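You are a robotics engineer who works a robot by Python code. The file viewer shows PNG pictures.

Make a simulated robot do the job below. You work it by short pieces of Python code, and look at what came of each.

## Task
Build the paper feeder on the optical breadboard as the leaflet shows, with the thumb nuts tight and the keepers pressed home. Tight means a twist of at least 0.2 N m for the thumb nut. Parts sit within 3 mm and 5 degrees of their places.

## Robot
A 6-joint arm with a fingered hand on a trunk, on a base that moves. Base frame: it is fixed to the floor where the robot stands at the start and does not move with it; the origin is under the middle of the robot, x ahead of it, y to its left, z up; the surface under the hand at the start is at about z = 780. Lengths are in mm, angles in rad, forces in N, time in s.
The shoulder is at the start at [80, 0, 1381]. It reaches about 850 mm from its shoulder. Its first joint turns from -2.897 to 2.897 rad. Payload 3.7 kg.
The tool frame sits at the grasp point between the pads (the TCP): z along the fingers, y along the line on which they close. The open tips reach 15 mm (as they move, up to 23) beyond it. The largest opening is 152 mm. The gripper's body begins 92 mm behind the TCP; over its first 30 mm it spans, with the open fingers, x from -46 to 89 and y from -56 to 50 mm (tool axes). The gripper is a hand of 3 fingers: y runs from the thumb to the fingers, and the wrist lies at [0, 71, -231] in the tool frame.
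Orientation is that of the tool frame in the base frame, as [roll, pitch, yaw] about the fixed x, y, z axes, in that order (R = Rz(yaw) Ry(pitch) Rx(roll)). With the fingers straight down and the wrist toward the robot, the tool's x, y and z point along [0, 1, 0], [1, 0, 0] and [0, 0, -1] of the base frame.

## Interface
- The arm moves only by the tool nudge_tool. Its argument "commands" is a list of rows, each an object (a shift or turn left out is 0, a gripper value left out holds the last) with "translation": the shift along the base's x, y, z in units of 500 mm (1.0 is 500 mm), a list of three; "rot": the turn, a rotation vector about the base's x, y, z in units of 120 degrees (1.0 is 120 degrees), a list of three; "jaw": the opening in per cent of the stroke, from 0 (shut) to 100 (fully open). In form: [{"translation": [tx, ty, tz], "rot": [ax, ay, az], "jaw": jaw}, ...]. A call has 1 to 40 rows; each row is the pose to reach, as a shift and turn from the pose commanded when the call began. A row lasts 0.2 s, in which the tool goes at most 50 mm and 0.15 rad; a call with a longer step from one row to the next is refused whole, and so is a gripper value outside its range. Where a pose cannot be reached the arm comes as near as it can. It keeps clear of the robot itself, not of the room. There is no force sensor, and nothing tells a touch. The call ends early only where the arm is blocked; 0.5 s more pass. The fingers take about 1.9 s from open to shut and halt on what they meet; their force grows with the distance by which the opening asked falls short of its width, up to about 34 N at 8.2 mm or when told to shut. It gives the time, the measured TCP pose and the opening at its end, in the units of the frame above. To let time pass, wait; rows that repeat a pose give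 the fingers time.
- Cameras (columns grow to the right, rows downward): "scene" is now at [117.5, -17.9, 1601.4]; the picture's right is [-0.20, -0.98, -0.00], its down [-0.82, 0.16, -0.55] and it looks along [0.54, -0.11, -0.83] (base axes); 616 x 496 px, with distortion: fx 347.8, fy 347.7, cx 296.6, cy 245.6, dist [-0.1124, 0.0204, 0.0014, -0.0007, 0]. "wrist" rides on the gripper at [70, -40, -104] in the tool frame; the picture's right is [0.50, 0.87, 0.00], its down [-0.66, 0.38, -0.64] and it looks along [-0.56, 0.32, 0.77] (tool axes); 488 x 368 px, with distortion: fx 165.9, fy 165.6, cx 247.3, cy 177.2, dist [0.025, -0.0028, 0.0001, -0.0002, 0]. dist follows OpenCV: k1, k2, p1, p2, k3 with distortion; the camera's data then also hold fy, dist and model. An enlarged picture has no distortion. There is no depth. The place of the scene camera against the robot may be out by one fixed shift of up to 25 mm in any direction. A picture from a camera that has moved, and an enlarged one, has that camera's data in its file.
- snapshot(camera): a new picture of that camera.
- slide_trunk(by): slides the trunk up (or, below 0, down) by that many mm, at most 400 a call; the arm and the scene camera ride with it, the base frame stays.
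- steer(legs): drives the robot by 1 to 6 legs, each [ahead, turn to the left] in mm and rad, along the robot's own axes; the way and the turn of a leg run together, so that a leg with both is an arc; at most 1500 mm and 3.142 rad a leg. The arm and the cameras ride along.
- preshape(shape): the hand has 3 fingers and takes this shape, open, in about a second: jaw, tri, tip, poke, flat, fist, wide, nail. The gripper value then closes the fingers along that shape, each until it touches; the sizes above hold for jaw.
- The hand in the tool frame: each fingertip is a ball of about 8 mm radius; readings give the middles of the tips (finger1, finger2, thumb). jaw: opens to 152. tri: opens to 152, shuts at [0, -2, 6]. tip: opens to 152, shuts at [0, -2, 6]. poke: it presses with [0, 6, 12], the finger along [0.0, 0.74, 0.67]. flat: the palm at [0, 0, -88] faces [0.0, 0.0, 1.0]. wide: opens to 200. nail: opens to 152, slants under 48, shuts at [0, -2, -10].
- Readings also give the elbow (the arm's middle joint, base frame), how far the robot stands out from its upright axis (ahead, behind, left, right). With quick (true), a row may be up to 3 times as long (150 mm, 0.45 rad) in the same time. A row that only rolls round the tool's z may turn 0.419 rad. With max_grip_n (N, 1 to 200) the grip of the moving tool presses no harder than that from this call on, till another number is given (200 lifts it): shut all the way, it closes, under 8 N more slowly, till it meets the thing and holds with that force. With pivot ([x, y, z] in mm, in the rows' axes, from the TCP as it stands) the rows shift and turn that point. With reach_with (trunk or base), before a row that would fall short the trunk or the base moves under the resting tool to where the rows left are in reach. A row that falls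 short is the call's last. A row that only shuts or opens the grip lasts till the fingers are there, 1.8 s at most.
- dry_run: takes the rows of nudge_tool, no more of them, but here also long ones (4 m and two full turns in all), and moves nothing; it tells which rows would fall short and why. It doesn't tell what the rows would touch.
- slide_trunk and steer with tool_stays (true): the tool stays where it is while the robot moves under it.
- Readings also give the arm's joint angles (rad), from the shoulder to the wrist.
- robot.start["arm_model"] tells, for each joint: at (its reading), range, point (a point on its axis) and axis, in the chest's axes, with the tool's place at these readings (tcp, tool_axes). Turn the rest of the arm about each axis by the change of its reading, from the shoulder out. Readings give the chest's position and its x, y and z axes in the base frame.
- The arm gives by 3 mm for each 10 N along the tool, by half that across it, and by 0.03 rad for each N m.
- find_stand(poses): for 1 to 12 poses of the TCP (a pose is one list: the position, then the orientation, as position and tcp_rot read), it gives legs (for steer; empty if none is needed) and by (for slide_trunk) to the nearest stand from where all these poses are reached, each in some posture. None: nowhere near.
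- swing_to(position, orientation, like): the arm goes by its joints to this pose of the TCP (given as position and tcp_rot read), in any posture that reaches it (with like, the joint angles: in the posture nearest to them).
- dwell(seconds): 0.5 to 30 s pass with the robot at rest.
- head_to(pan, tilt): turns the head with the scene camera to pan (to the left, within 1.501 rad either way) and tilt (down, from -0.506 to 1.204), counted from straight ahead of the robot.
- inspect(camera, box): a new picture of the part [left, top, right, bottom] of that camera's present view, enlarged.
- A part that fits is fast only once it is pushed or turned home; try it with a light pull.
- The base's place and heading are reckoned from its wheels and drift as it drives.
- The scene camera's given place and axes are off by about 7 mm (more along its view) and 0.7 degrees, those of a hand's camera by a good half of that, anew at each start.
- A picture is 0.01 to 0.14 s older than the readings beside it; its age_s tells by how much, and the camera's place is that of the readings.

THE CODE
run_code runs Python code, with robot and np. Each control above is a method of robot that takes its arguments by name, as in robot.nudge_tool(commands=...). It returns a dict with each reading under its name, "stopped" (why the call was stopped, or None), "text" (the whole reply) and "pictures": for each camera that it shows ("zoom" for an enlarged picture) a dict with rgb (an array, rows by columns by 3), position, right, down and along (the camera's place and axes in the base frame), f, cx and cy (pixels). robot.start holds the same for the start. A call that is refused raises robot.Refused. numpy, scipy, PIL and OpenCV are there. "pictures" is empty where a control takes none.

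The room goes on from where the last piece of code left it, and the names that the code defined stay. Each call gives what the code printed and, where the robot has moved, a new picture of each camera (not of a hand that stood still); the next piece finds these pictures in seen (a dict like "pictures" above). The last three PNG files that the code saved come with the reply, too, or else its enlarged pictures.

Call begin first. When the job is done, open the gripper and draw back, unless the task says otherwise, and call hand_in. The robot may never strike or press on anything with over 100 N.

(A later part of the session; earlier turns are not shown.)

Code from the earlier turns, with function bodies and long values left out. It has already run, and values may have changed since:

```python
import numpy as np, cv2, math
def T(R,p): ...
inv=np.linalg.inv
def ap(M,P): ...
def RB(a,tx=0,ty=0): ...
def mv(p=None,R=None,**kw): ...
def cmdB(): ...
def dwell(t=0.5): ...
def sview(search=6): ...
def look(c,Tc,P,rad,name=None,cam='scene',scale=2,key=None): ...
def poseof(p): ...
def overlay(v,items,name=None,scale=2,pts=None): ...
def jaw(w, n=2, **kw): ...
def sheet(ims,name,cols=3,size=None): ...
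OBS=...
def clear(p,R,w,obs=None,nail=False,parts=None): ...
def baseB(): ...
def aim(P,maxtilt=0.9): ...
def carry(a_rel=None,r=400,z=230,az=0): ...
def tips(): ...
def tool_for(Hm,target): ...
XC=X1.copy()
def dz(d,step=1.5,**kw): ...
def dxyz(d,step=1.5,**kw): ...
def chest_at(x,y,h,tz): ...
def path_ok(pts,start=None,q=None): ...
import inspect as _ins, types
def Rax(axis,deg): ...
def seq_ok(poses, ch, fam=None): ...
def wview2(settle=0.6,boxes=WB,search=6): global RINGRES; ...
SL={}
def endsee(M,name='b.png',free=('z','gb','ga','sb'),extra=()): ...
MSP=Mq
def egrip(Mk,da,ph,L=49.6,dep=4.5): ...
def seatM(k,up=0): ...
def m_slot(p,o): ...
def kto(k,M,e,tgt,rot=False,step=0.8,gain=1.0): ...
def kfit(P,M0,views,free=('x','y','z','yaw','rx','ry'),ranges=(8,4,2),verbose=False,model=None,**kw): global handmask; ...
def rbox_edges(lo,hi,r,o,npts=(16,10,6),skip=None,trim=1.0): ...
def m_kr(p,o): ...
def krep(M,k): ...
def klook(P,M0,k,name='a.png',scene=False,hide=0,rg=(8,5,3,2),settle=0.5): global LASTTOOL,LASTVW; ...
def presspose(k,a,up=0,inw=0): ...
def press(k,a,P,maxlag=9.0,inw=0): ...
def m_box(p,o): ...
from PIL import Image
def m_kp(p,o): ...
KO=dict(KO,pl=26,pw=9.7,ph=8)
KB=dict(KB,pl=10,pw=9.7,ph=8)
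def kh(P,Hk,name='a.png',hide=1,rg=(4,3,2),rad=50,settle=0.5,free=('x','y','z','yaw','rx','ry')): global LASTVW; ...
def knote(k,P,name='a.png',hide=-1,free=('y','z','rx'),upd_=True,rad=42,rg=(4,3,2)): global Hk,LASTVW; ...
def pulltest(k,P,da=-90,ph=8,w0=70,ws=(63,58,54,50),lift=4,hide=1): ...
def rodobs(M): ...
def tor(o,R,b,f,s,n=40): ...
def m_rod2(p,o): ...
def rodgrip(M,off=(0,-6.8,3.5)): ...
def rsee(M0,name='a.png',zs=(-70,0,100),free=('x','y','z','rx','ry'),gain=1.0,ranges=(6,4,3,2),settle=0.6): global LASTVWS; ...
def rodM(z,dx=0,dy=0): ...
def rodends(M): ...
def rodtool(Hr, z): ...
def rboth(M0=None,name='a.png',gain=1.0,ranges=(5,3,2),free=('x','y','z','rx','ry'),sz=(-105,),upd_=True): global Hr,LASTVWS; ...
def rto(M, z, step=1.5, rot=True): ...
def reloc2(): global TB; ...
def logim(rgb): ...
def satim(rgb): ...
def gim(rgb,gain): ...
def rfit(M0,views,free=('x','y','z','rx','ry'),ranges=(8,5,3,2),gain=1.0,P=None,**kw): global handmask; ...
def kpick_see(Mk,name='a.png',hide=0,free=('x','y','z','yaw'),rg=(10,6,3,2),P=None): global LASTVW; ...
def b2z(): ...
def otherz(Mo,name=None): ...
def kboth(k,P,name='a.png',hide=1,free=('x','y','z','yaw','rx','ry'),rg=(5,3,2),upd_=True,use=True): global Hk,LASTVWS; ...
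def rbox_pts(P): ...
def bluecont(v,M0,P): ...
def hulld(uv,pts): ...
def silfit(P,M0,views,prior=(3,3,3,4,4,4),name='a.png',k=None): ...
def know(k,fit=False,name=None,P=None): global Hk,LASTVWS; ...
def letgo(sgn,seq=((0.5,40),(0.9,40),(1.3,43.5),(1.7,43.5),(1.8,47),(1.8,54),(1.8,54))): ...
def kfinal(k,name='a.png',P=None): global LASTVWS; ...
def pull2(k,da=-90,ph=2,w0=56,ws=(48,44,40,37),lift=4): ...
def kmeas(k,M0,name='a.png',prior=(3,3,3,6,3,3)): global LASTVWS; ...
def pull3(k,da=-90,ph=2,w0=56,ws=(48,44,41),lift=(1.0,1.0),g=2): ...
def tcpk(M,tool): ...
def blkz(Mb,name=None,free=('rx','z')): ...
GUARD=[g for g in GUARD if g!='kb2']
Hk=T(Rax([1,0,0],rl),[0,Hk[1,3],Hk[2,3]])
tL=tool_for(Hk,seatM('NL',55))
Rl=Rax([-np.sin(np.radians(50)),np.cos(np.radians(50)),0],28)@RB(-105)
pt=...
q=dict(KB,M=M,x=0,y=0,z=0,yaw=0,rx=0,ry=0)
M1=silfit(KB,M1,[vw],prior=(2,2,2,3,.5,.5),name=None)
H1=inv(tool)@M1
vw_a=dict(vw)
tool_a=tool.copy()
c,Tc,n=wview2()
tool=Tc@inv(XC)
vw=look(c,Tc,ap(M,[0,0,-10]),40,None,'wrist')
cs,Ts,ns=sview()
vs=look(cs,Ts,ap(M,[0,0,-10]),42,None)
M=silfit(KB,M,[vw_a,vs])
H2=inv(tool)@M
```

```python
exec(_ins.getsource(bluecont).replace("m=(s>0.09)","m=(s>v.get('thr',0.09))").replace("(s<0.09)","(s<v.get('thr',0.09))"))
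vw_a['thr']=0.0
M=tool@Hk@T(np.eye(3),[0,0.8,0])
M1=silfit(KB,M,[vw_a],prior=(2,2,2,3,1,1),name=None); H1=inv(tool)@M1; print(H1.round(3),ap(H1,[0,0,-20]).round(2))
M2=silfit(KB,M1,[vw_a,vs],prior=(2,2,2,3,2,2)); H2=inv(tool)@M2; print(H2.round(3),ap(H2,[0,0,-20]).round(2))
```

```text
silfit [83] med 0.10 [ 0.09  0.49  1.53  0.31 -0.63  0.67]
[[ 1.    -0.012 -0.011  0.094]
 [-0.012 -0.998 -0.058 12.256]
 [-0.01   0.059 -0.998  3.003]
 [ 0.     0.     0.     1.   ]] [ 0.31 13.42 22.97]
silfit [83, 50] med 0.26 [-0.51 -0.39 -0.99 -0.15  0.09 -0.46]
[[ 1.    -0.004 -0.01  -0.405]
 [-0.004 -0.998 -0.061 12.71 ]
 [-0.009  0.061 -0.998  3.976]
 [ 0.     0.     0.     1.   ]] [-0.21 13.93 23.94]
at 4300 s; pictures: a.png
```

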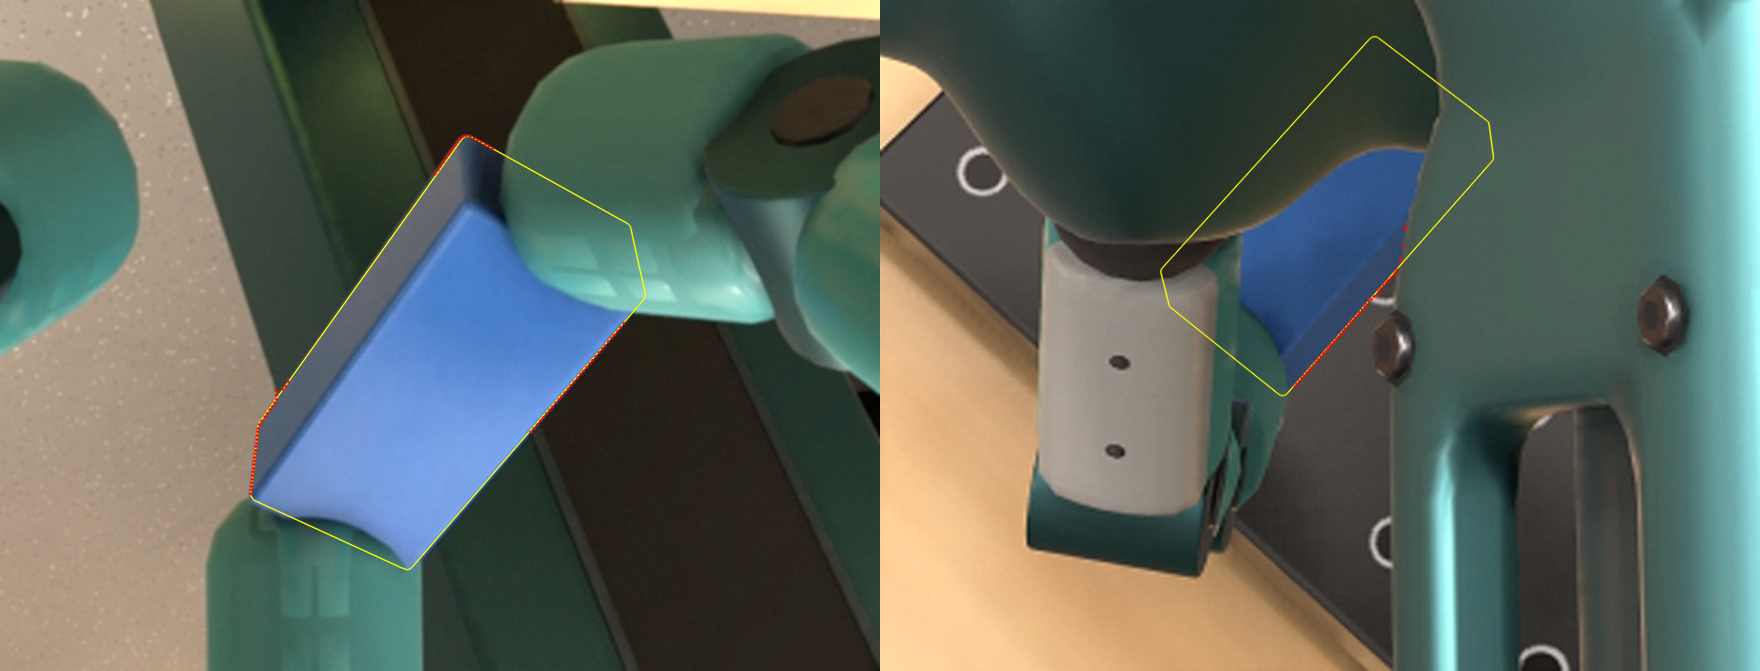

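```python
Hk=H2.copy()
dz(30,step=10,gmin=None)
t=tool_for(Hk,seatM('NR',20)); print(path_ok([(t[0]+[0,0,45],t[1]),t,(t[0]-[0,0,22],t[1])]))
mv(t[0]+[0,0,45],t[1],step=15,astep=0.04); mv(*t,step=10,astep=0.04,gmin=None); aim(seatM('NR')[:3,3])
M,e=know('NR'); kto('NR',M,e,[0,0.7,11],rot=True,step=2); M,e=know('NR')
for i in range(3):
    if abs(e[0])<0.35 and abs(e[1]-0.8)<0.6 and e[2]<10.2: break
    kto('NR',M,e,[0,0.7,9.4],gain=0.6); M,e=know('NR')
c,Tc,n=wview2(settle=0); vw=look(c,Tc,ap(M,[0,0,-14]),40,None,'wrist')
overlay(dict(vw,rgb=gim(vw['rgb'],1.6)),[(m_kp,dict(KB,M=M,x=0,y=0,z=0,yaw=0,rx=0,ry=0)),(m_slot,SL['NR']['q'])],'a.png'); print(tips())
```

```text
True
n 35 lag [ 0.3 -0.6 -0.6]  plug off [ 0.3  -0.7  19.46] top off [ 0.3  -0.64 19.46] rot [-0.16  0.01 -0.01]
n 35 lag [-0.3 -1.  -0.1]  plug off [-0.6   0.29 11.55] top off [-0.6   0.35 11.55] rot [-0.16  0.01 -0.01]
n 36 lag [-0.5 -0.7  0.5]  plug off [-0.43  0.85  9.93] top off [-0.43  0.9   9.93] rot [-0.14 -0.01 -0.01]
n 36 lag [-0.7 -0.6 -0. ]  plug off [-0.34  0.85  8.89] top off [-0.34  0.9   8.89] rot [-0.15  0.   -0.01]
w 36.5 r [28.5 27.5 26.3] z [5.8 5.7 5.5]
at 4312 s; pictures: scene, wrist, a.png
```

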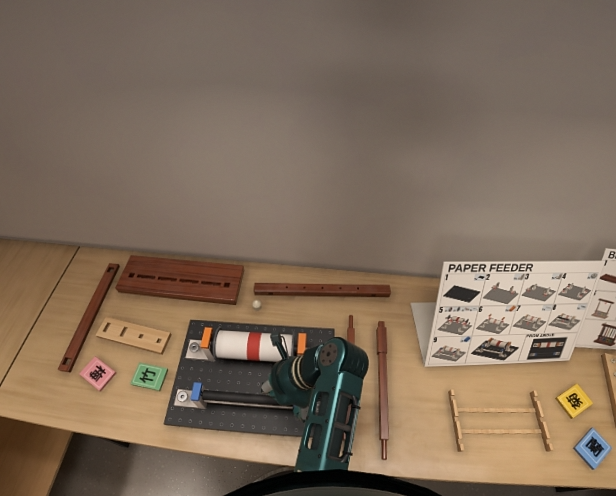

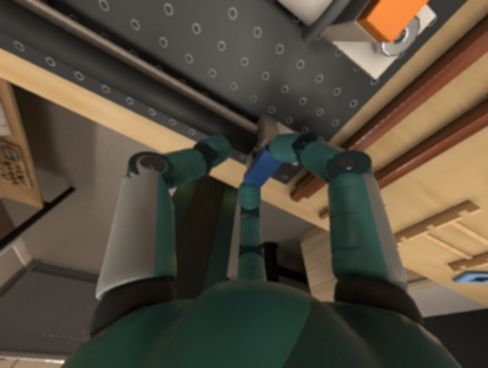

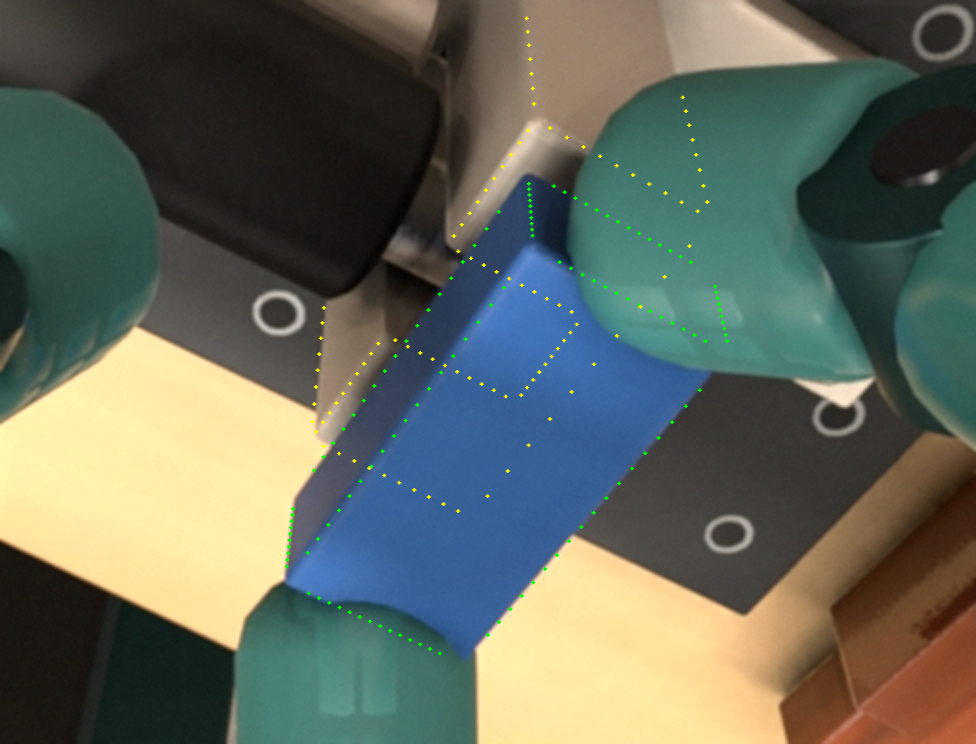

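```python
def kchk(k,name=None):
    global LASTVWS
    c,Tc,n=wview2(settle=0.5); tool=Tc@inv(XC); M0=tool@Hk; vw=look(c,Tc,ap(M0,[0,0,-14]),40,None,'wrist'); vw['thr']=0.03; LASTVWS=[vw]
    q=kfit(dict(KB,hide=1,plug=0),M0,[vw],model=m_kp,ranges=(5,3,2),free=('y','z','rx')); M=poseof(q)
    if name: overlay(dict(vw,rgb=gim(vw['rgb'],1.6)),[(m_kp,q),(m_slot,SL[k]['q'])],name)
    print('shift',{k_:round(float(q[k_]),2) for k_ in ('y','z','rx')},'lag',(tool[:3,3]-cmdB()[0]).round(1),end=''); return M0,krep(M0,k)
M,e=kchk('NR')
dxyz([0.15,0,-2.2],step=0.5,gmin=None); M,e=kchk('NR')
dz(-1.5,step=0.5,gmin=None); M,e=kchk('NR','a.png'); print(tips())
```

```text
shift {'y': 0.01, 'z': -0.15, 'rx': 0.16} lag [-0.7 -0.5 -0. ]  plug off [-0.39  0.87  8.88] top off [-0.39  0.92  8.88] rot [-0.15  0.01 -0.01]
shift {'y': 0.01, 'z': -0.17, 'rx': 0.18} lag [-0.7 -0.6 -1.1]  plug off [-0.23  0.85  5.63] top off [-0.23  0.91  5.63] rot [-0.17 -0.   -0.01]
shift {'y': 0.0, 'z': -0.15, 'rx': 0.2} lag [-0.8 -0.5  0.4]  plug off [-0.32  0.87  5.6 ] top off [-0.32  0.93  5.6 ] rot [-0.16  0.01 -0.01]
w 36.7 r [28.5 27.5 26.3] z [5.8 5.7 5.5]
at 4316 s; pictures: scene, wrist, a.png
```

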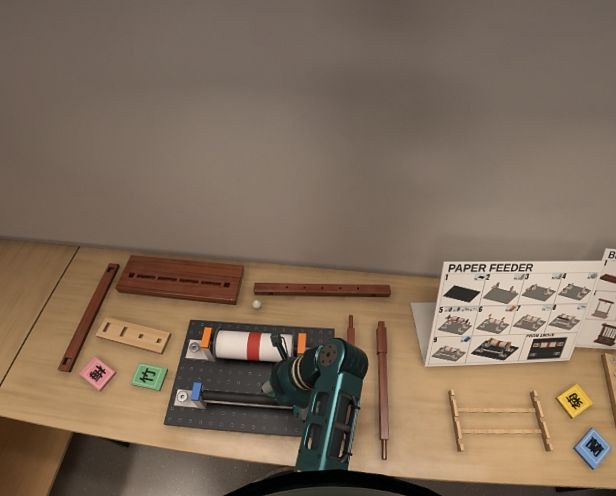

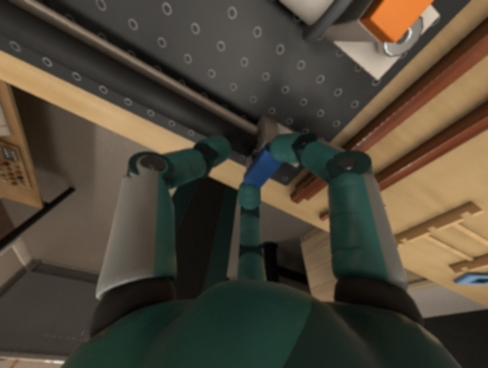

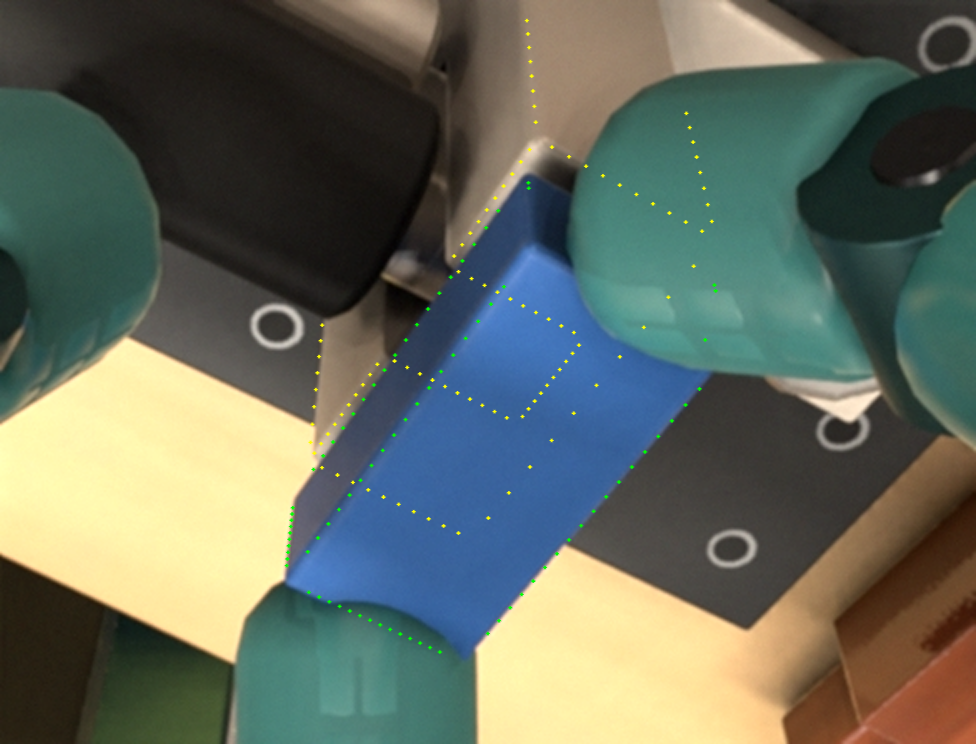

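```python
dz(-2.5,step=0.6,gmin=None); M,e=kchk('NR')
dxyz([0.1,-0.5,-e[2]+0.3],step=0.5,gmin=None); M,e=kchk('NR')
if e[2]>1.0: dz(-e[2]+0.3,step=0.5,gmin=None); M,e=kchk('NR')
jaw(42,n=4); jaw(48,n=4); jaw(58,n=4); print(tips())
M,e=klook(KB,seatM('NR'),'NR',rg=(8,5,3,2))
```

```text
shift {'y': 0.0, 'z': -0.16, 'rx': 0.02} lag [-0.8 -0.5 -0. ]  plug off [-0.31  0.88  2.72] top off [-0.3   0.94  2.72] rot [-0.16  0.01 -0.01]
shift {'y': -0.02, 'z': -0.08, 'rx': 0.7} lag [-0.8 -1.2 -0.7]  plug off [-0.23 -0.31 -0.42] top off [-0.26 -0.26 -0.42] rot [-0.16 -0.07 -0.01]
w 56.8 r [35.6 36.  37.4] z [5.6 6.1 6.2]
n 33 0  plug off [-0.03 -0.66 -0.31] top off [-0.18 -0.81 -0.31] rot [ 0.41 -0.42 -0.04]
at 4324 s; pictures: scene, wrist, a.png
```

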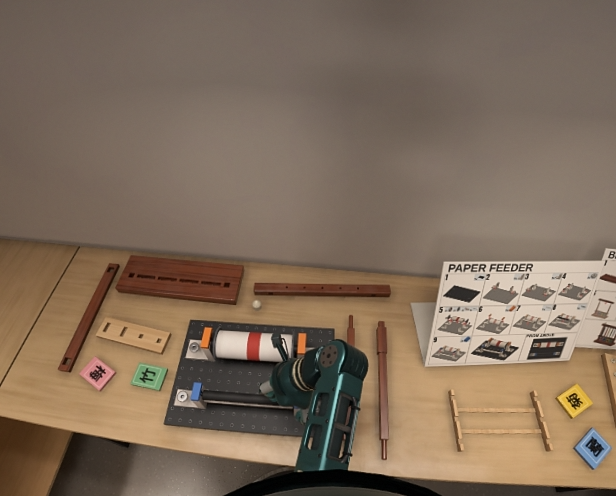

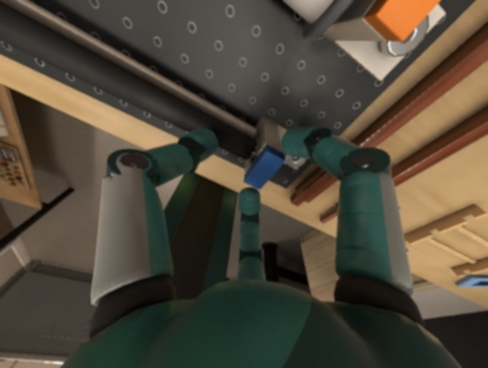

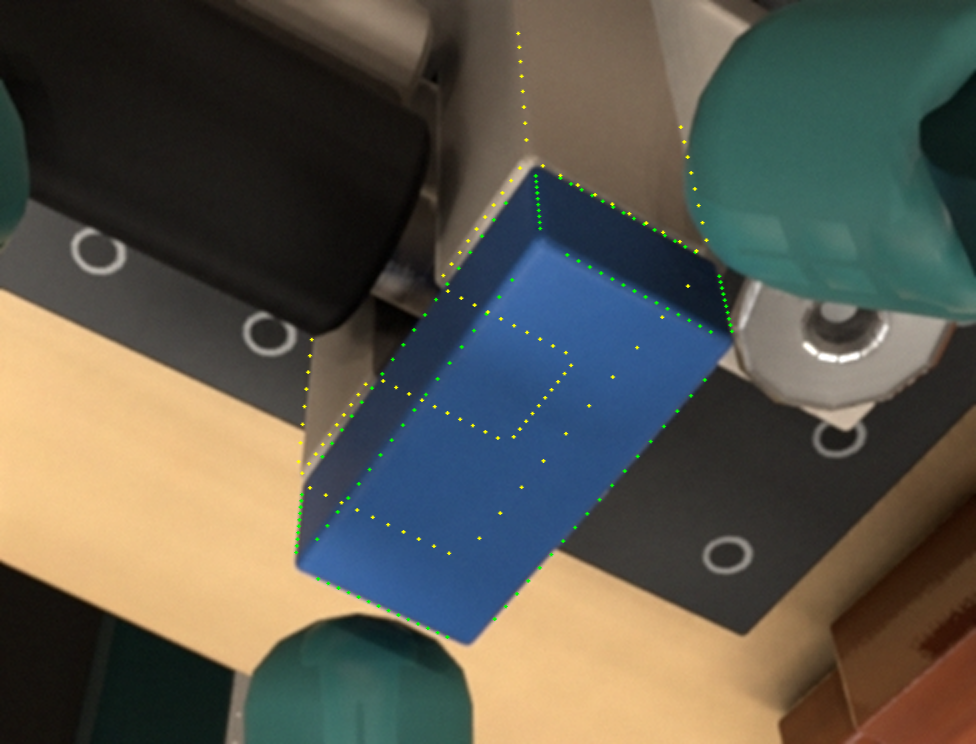

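```python
dz(30,step=6,gmin=None)
pp=presspose('NR',-90,22); print(path_ok([pp,presspose('NR',-90,-12)]), {k:v for k,v in clear(*presspose('NR',-90,0),2).items() if v[0]<30})
mv(*pp,step=10,astep=0.06,gmin=None); jaw(0,n=2,max_grip_n=200); print(tips())
im=press('NR',-90,KB); Image.fromarray(cv2.resize(im,None,fx=2,fy=2)).save('b.png')
def pull4(k,P,da=-90,ph=2,w0=56,ws=(48,44,41),lift=(1.0,1.0,0.8),g=2.5,hide=1):
    Ms_=seatM(k); p,R=egrip(Ms_,da,ph,P['L']-0.4,4.0)
    jaw(w0,n=2,max_grip_n=8); mv(p+[0,0,20],R,step=10,astep=0.06,gmin=None)
    c,Tc,n=wview2(); tool=Tc@inv(XC); dxyz(p-tool[:3,3],step=4,gmin=None)
    c,Tc,n=wview2(); tool=Tc@inv(XC); print('off',(tool[:3,3]-p).round(2))
    if np.linalg.norm(tool[:3,3]-p)>0.9: dxyz((p-tool[:3,3])*0.7,gmin=None)
    M,e=klook(P,Ms_,k,name=None,rg=(6,4,2))
    for w in ws: jaw(w,n=4,max_grip_n=g)
    M,e=klook(P,M,k,name=None,hide=hide,rg=(4,3,2)); i0=LASTVW['rgb']; t0=LASTTOOL[:3,3].copy(); c0_=cmdB()[0]; z0=e[2]; print(tips())
    for l in lift:
        dz(l,step=0.5,gmin=None); dwell(0.7); M,e=klook(P,M,k,name=None,hide=hide,rg=(8,5,3,2)); print('   asked %.1f hand rose %.2f'%(cmdB()[0][2]-c0_[2],LASTTOOL[2,3]-t0[2]),tips())
        if e[2]-z0>0.8: break
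    sheet([cv2.resize(gim(i,1.6),None,fx=1.9,fy=1.9,interpolation=cv2.INTER_CUBIC) for i in (i0,LASTVW['rgb'])],'a.png',cols=2)
pull4('NR',KB,ph=3)
```

```text
True {'NR_up': (11.4, 0), 'rodK': (15.5, 2)}
w 0.0 r [5.9 6.8 5.1] z [5.1 5.9 5.7]
corr [0.88 0.2  0.67] 32
 true-rel [ 0.3  -0.19  1.58] lag -0.2 rot [ 0.3 -0.2 -0.1] w 0.0 r [5.9 6.8 5.1] z [5.1 5.9 5.7]
 true-rel [0.27 0.28 1.21] lag 1.5 rot [ 0.4 -0.3 -0.1] w 0.0 r [5.9 6.8 5.1] z [5.1 5.9 5.7]
 true-rel [0.29 0.23 1.05] lag 3.3 rot [ 0.5 -0.4  0. ] w 0.0 r [5.9 6.8 5.1] z [5.1 5.9 5.7]
 true-rel [0.31 0.29 0.96] lag 5.2 rot [ 0.6 -0.4  0. ] w 0.0 r [5.9 6.8 5.1] z [4.8 5.9 5.7]
 true-rel [0.39 0.43 0.86] lag 7.1 rot [ 0.4 -0.3  0.1] w 0.0 r [5.9 6.8 5.1] z [4.8 5.9 5.7]
 true-rel [0.41 0.51 0.75] lag 9.0 rot [ 0.5 -0.3  0.2] w 0.0 r [5.9 6.8 5.1] z [4.8 5.9 5.7]
off [-0.52 -1.63 -0.44]
n 34 0  plug off [ 0.05 -0.29 -0.21] top off [-0.24 -0.44 -0.21] rot [ 0.44 -0.82 -0.05]
n 34 0  plug off [ 0.05 -0.21 -0.24] top off [-0.28 -0.45 -0.24] rot [ 0.69 -0.94 -0.04]
w 43.4 r [29.7 30.2 27.1] z [6.6 5.7 4.8]
n 34 0  plug off [-0.   -0.27 -0.29] top off [-0.7  -0.47 -0.3 ] rot [ 0.57 -2.01  0.42]
   asked 1.0 hand rose 0.48 w 43.4 r [29.7 30.2 27.1] z [6.6 5.7 4.8]
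n 34 0  plug off [ 0.11 -0.23 -0.17] top off [-0.15 -0.41 -0.17] rot [ 0.53 -0.76 -0.11]
   asked 2.0 hand rose 1.24 w 43.3 r [29.7 30.2 27.1] z [6.6 5.7 4.8]
n 34 0  plug off [ 0.02 -0.21 -0.26] top off [-0.66 -0.47 -0.27] rot [ 0.73 -1.95  0.51]
   asked 2.8 hand rose 2.30 w 40.1 r [29.7 29.9 27.3] z [7.1 6.9 6.2]
at 4360 s; pictures: scene, wrist, b.png, a.png
```

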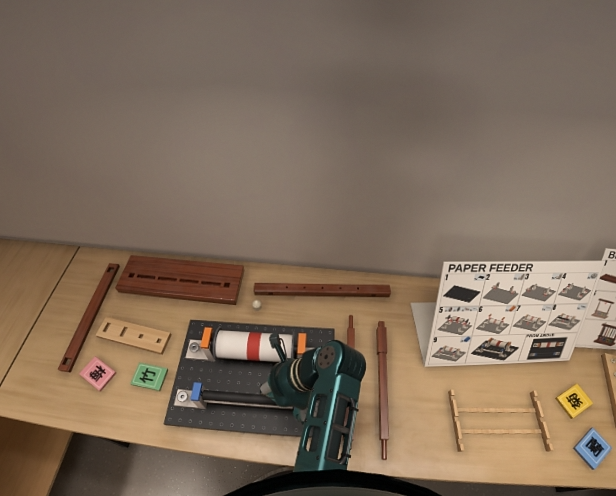

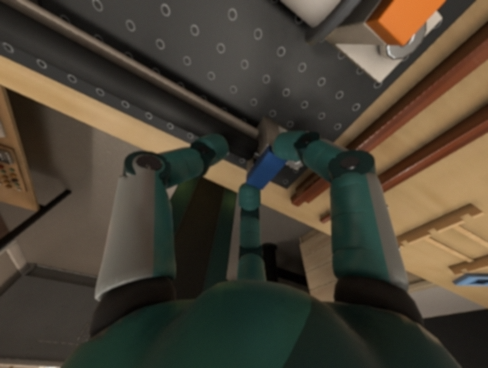

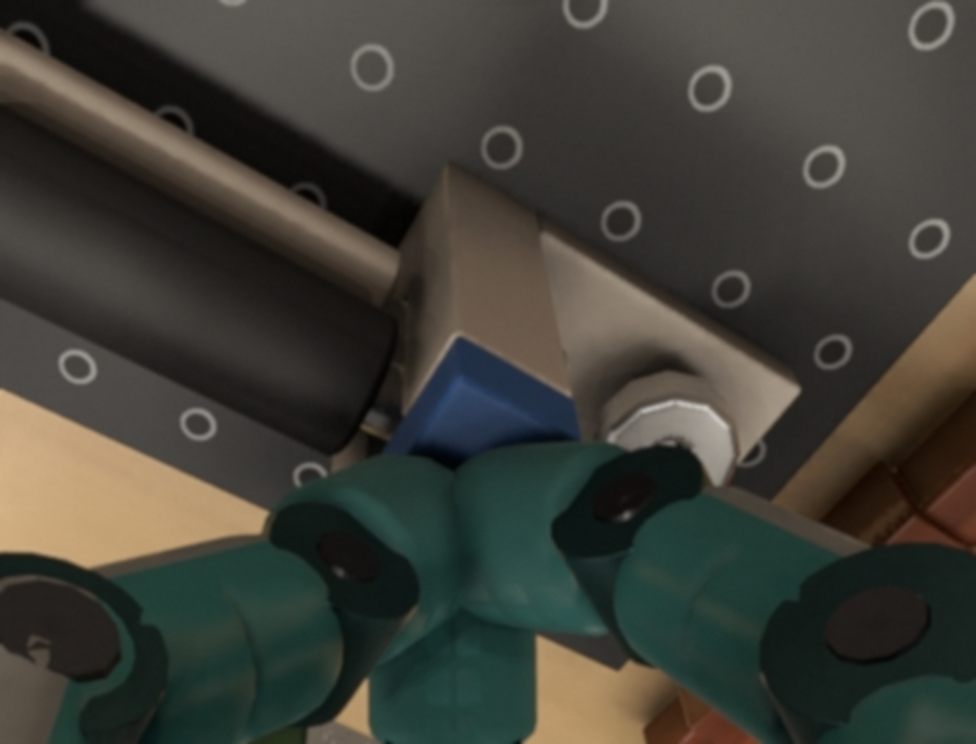

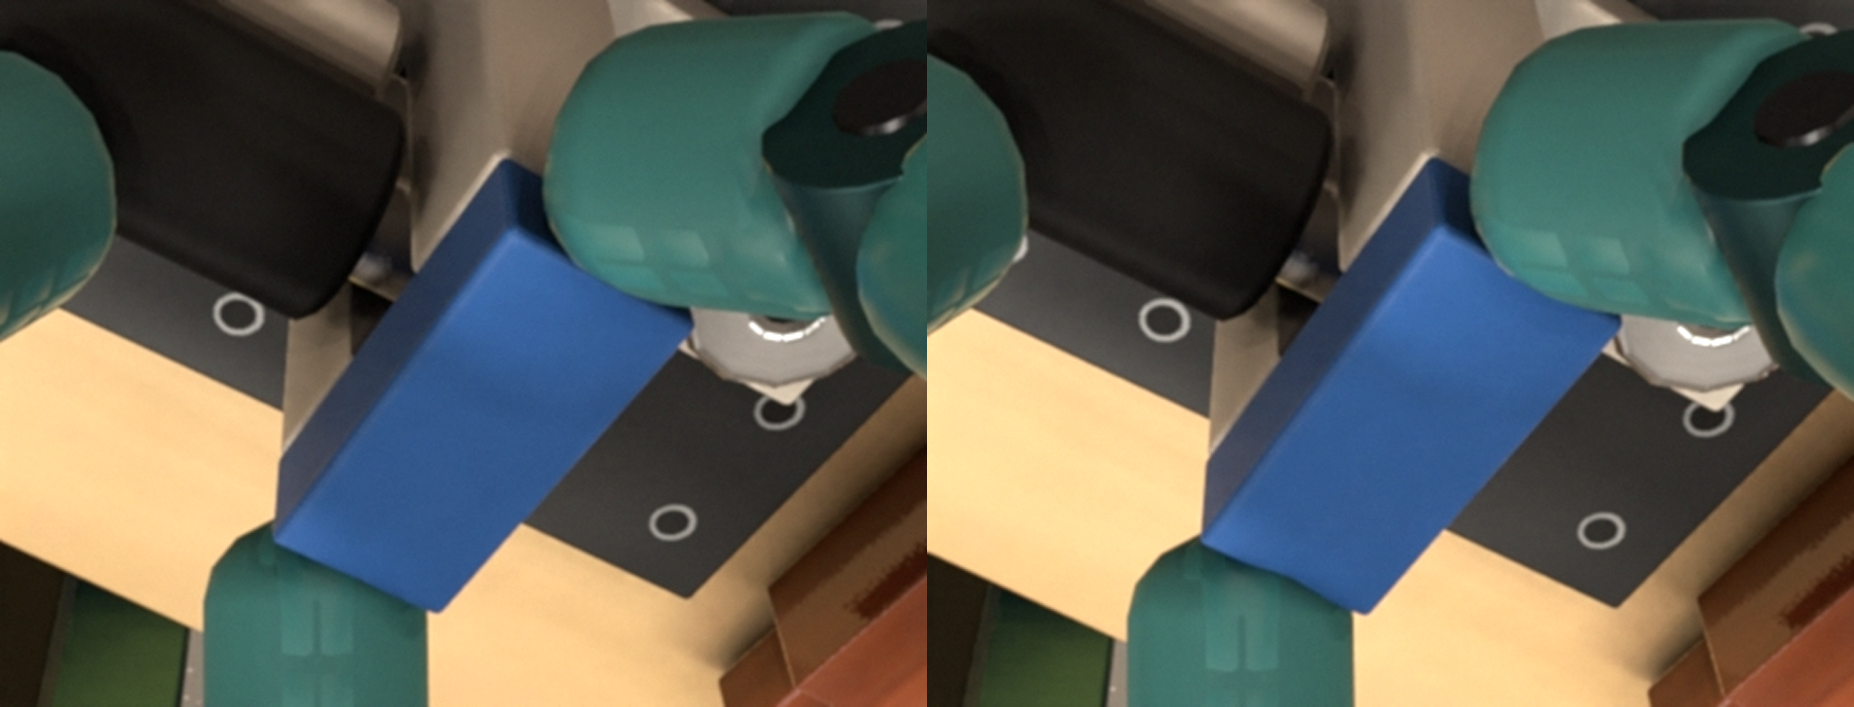

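```python
jaw(48,n=3,max_grip_n=8); jaw(58,n=4); print(tips()); dz(30,step=6,gmin=None)
mv(*presspose('NR',-90,22),step=10,astep=0.06,gmin=None); jaw(0,n=2,max_grip_n=200)
im=press('NR',-90,KB); dz(40,step=15,gmin=None)
OBS['kNR']=('b',seatM('NR'),(-19,-9,-12),(19,9,0)); GUARD.append('kNR')
b=baseB()
for k,a in (('FR',-90),('FR',-120),('FR',-150),('FR',90),('FL',-90),('NL',-90)):
    pp=presspose(k,a,0); print(k,a,{k_:v for k_,v in clear(*pp,2).items() if v[0]<20},[(tz,round(float(seq_ok([presspose(k,a,50),presspose(k,a,-10)],chest_at(*b,tz),-1 if a<0 else 1)[0]),2)) for tz in (580,620,670)])
```

```text
w 57.5 r [36.7 37.6 36.6] z [6.2 5.6 6.6]
corr [0.09 0.8  0.39] 33
 true-rel [-0.9   0.18  1.72] lag 0.9 rot [ 0.2 -0.2  0.1] w 0.0 r [6.  5.9 5.3] z [4.5 6.5 5.8]
 true-rel [-0.9   0.18  1.6 ] lag 2.7 rot [ 0.2 -0.3  0.2] w 0.0 r [6.  5.9 5.3] z [4.5 6.5 5.8]
 true-rel [-0.81  0.2   1.54] lag 4.7 rot [ 0.2 -0.2  0.2] w 0.0 r [6.  5.9 4.7] z [4.5 6.5 6.1]
 true-rel [-0.89  0.19  1.43] lag 6.6 rot [ 0.3 -0.4  0.2] w 0.0 r [6.  5.9 4.7] z [4.5 6.5 6.1]
 true-rel [-0.85  0.28  1.4 ] lag 8.5 rot [ 0.2 -0.5  0.2] w 0.0 r [6.  5.9 4.7] z [4.5 6.5 6.1]
FR -90 {'roll': (12.7, 2), 'FR_up': (11.4, 0), 'discA': (4.4, 2), 'kFR': (-0.5, 0)} [(580, -1.0), (620, 0.08), (670, 0.22)]
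FR -120 {'roll': (13.6, 2), 'FR_up': (11.4, 1), 'discA': (5.6, 2), 'kFR': (-0.5, 1)} [(580, 0.25), (620, 0.37), (670, 0.49)]
FR -150 {'roll': (15.9, 2), 'FR_up': (11.4, 1), 'discA': (8.3, 2), 'kFR': (-0.5, 1)} [(580, 0.34), (620, 0.39), (670, 0.4)]
FR 90 {'roll': (13.5, 0), 'FR_up': (11.4, 0), 'discA': (5.6, 0), 'kFR': (-0.5, 0)} [(580, -1.0), (620, -1.0), (670, 0.17)]
FL -90 {'roll': (13.6, 0), 'FL_up': (11.4, 0), 'discB': (5.7, 0), 'kFL': (-0.8, 0)} [(580, 0.36), (620, 0.47), (670, 0.62)]
NL -90 {'NL_up': (11.3, 0), 'rodK': (16.3, 0), 'kNL': (-0.5, 0)} [(580, 0.35), (620, 0.38), (670, 0.38)]
at 4382 s; pictures: scene, wrist, 8933_zoom.png, 8934_zoom.png, 8936_zoom.png
```

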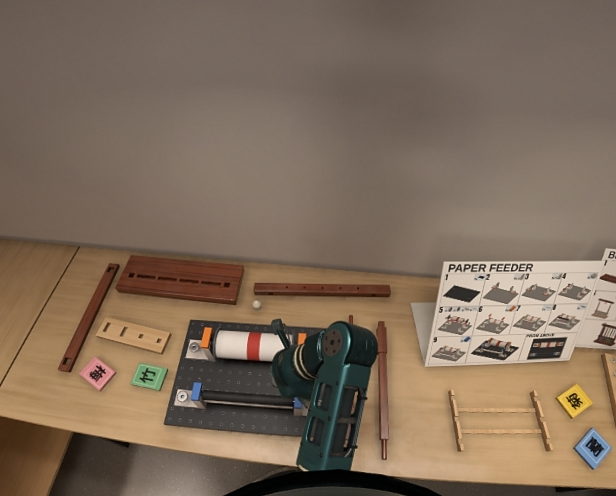

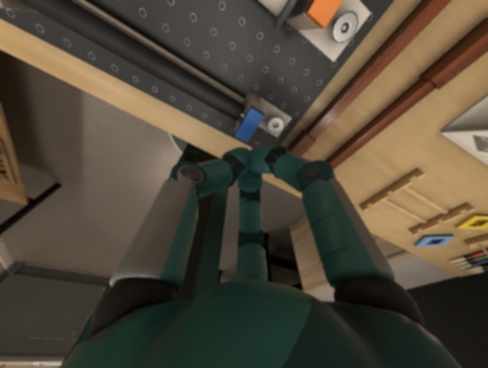

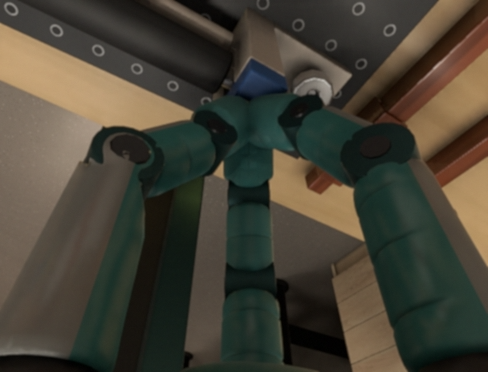

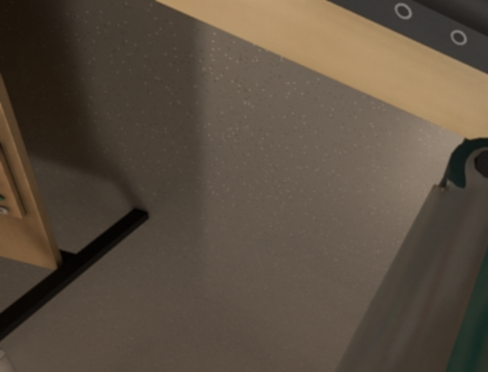

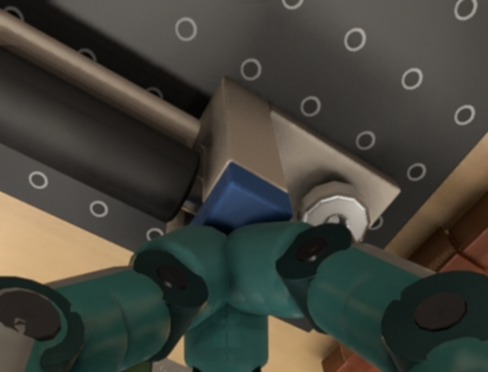

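```python
ims=[]
for k,a in (('FR',-150),('FL',-90),('NL',-90)):
    pp=presspose(k,a,60); assert path_ok([pp,presspose(k,a,-12)])
    mv(np.r_[cmdB()[0][:2],170],None,step=20); mv(np.r_[pp[0][:2],170],pp[1],step=25,astep=0.08); mv(*presspose(k,a,22),step=10,gmin=None)
    c,Tc,n=wview2(); print(k,'rings',n); assert n>=12
    ims.append(press(k,a,KO,inw=2 if k=='FR' else 0)); dz(30,step=15,gmin=None)
sheet([cv2.resize(gim(i,1.3),None,fx=1.25,fy=1.25) for i in ims],'a.png',cols=3)
```

```text
check fail at 0 of 1 [ 564. -223.  968.] s None prev [ 0.22  -0.084  0.     2.042  0.764 -1.991  1.681] all [array([ 0.227, -0.071,  0.   ,  2.062,  0.773, -2.018,  1.704]), array([ 0.227, -0.071,  0.   ,  2.062, -2.369,  2.018, -1.438]), array([ 0.227,  1.422,  0.   , -1.592,  1.571, -0.681, -0.266]), array([ 0.227,  1.422,  0.   , -1.592, -1.571,  0.681,  2.876])]
Traceback (most recent call last):
  File "code403", line 5, in <module>
    mv(np.r_[cmdB()[0][:2],170],None,step=20); mv(np.r_[pp[0][:2],170],pp[1],step=25,astep=0.08); mv(*presspose(k,a,22),step=10,gmin=None)
    ~~^^^^^^^^^^^^^^^^^^^^^^^^^^^^^^^^^^^^^^^
  File "code18", line 9, in mv
    return move(None if p is None else ap(TB,p),None if R is None else TB[:3,:3]@R,**kw)
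  File "code106", line 21, in move
    if chk and not check(ps): raise RuntimeError('unreachable')
                              ^^^^^^^^^^^^^^^^^^^^^^^^^^^^^^^^^
RuntimeError: unreachable
at 4382 s; pictures: none, as the robot has not moved
```

```python
print(cmdB()[0]); ims=[]
for k,a in (('FR',-150),('FL',-90),('NL',-90)):
    pp=presspose(k,a,55); top=np.r_[pp[0][:2],162]; assert path_ok([(top,pp[1]),presspose(k,a,-12)])
    mv(top,pp[1],step=25,astep=0.08); mv(*presspose(k,a,22),step=10,gmin=None)
    c,Tc,n=wview2(); print(k,'rings',n); assert n>=12
    ims.append(press(k,a,KO,inw=2 if k=='FR' else 0)); dz(162-cmdB()[0][2],step=15,gmin=None)
sheet([cv2.resize(gim(i,1.3),None,fx=1.25,fy=1.25) for i in ims],'a.png',cols=3)
```

```text
[ -74.749 -115.479  160.645]
FR rings 43
corr [1.07 0.6  0.43] 45
 true-rel [0.63 0.45 1.64] lag 0.7 rot [ 0.2  0.  -0.2] w 0.0 r [6.  5.9 5.7] z [4.5 6.5 6.3]
 true-rel [0.5  0.46 1.52] lag 2.6 rot [ 0.2 -0.  -0.2] w 0.0 r [6.  5.9 4.2] z [4.5 6.5 6.1]
 true-rel [0.51 0.47 1.45] lag 4.5 rot [ 0.3 -0.1 -0.2] w 0.0 r [6.  5.9 4.2] z [4.5 6.5 6.1]
 true-rel [0.54 0.47 1.43] lag 6.5 rot [ 0.3 -0.2 -0.2] w 0.0 r [6.  5.9 4.2] z [4.5 6.5 6.1]
 true-rel [0.55 0.5  1.35] lag 8.4 rot [ 0.3 -0.3 -0.2] w 0.0 r [6.  5.9 4.2] z [4.5 6.5 6.1]
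FL rings 48
corr [1.25 0.17 0.47] 49
 true-rel [0.42 0.14 1.59] lag 0.9 rot [-0.1 -0.2 -0.2] w 0.0 r [6.  5.9 4.2] z [4.5 6.5 6.1]
 true-rel [ 0.5  -0.28  1.68] lag 3.0 rot [-0.  -0.2 -0.2] w 0.0 r [6.  5.9 4.2] z [4.5 6.5 6.1]
 true-rel [ 0.5  -0.28  1.57] lag 4.9 rot [ 0.1 -0.2 -0.2] w 0.0 r [6.  5.9 4.2] z [4.5 6.5 6.1]
 true-rel [ 0.51 -0.28  1.55] lag 6.9 rot [ 0.1 -0.3 -0.2] w 0.0 r [6.  5.9 4.2] z [4.5 6.5 6.1]
 true-rel [ 0.51 -0.2   1.5 ] lag 8.8 rot [ 0.1 -0.3 -0.2] w 0.0 r [6.  5.9 4.2] z [4.5 6.5 6.1]
NL rings 48
corr [1.27 0.62 0.17] 47
 true-rel [0.77 0.94 1.72] lag 0.7 rot [-0.  -0.2 -0.2] w 0.0 r [6.  5.9 4.2] z [4.5 6.5 6.1]
 true-rel [0.78 0.87 1.61] lag 2.6 rot [ 0.1 -0.2 -0.2] w 0.0 r [6.  5.9 4.2] z [4.5 6.5 6.1]
 true-rel [0.73 0.85 1.53] lag 4.5 rot [ 0.2 -0.3 -0.2] w 0.0 r [6.  5.9 4.2] z [4.5 6.5 6.1]
 true-rel [0.7  0.84 1.52] lag 6.5 rot [ 0.3 -0.4 -0.2] w 0.0 r [6.  5.9 4.2] z [4.5 6.5 6.1]
 true-rel [0.75 0.84 1.45] lag 8.4 rot [ 0.3 -0.4 -0.2] w 0.0 r [6.  5.9 4.2] z [4.5 6.5 6.1]
at 4440 s; pictures: scene, wrist, a.png
```

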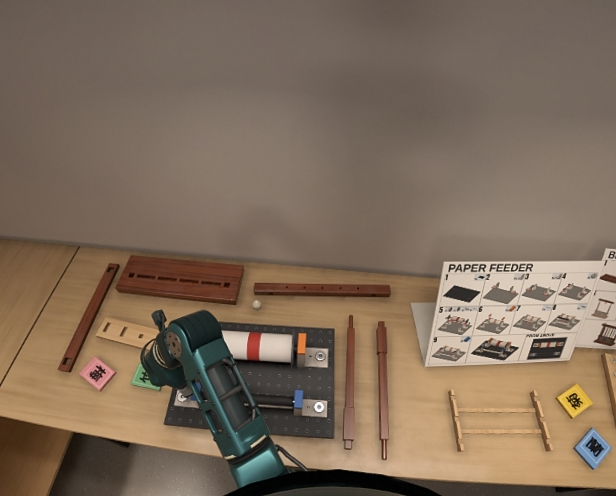

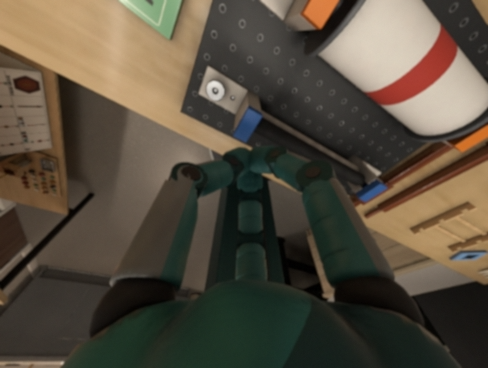

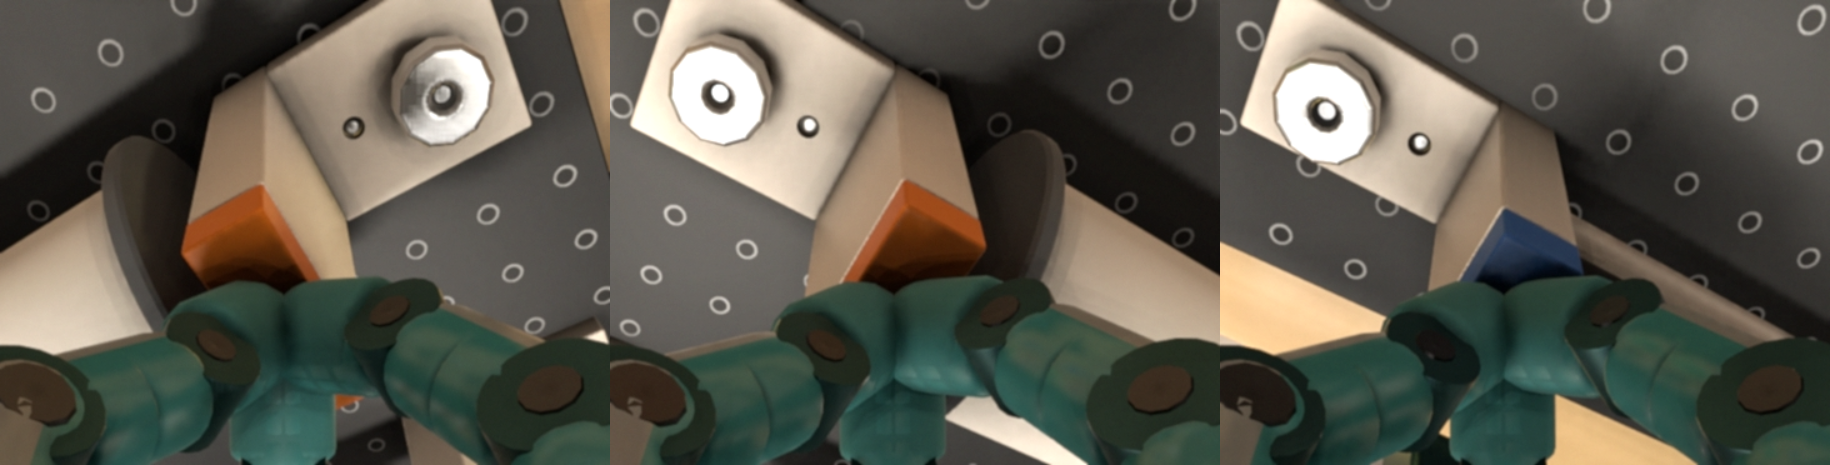

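```python
mv([-60,150,230],RB(-100),jaw=100); mv(*carry(-130,400,260,az=62))
aim([0,0,40]); dwell(1); cs,Ts,ns=sview(); v1=look(cs,Ts,[-10,0,45],215,None)
Image.fromarray(cv2.resize(gim(v1['rgb'],1.3),None,fx=2.5,fy=2.5,interpolation=cv2.INTER_CUBIC)).save('a.png')
for k in ('FL','FR','NL','NR'):
    v=look(cs,Ts,ap(seatM(k),[0,0,-10]),42,None); q=kfit(KO if k[0]=='F' else KB,seatM(k),[v],model=m_kr,free=('x','y','yaw'),ranges=(6,4,2)); print(k,{k_:round(float(q[k_]),2) for k_ in ('x','y','yaw')})
v2=look(cs,Ts,[-75,0,45],140,None)
q=rfit(rodM(56.2,0,0.4),[v2],free=('y','z','rx'),ranges=(5,3,2),gain=logim); rodends(poseof(q))
Mq,q=endsee(MSP); print(ap(Mq,[0,0,90]).round(2))
```

```text
FL {'x': 0.24, 'y': 0.12, 'yaw': 0.34}
FR {'x': 0.19, 'y': -0.27, 'yaw': 0.07}
NL {'x': 0.36, 'y': -0.02, 'yaw': 0.6}
NR {'x': 0.15, 'y': -0.34, 'yaw': -0.56}
fit n [170] med 0.18 y=0.07(0.10) z=-0.03(0.06) rx=0.04(0.10)
  left dx 0.00 z 56.22 | right dx 0.00 z 56.04 | dy 0.37
fit n [69, 110] med 0.3 z=0.58(0.02) gb=0.73(0.07) ga=0.66(0.30) sb=10.70(50.00)
74 B: shaft end [ 49.61 118.    57.36] brg face y 116.03  A: brg face [  50.35 -117.36   57.36]
[49.98 -0.7  57.36]
at 4446 s; pictures: scene, wrist, a.png, b.png
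```

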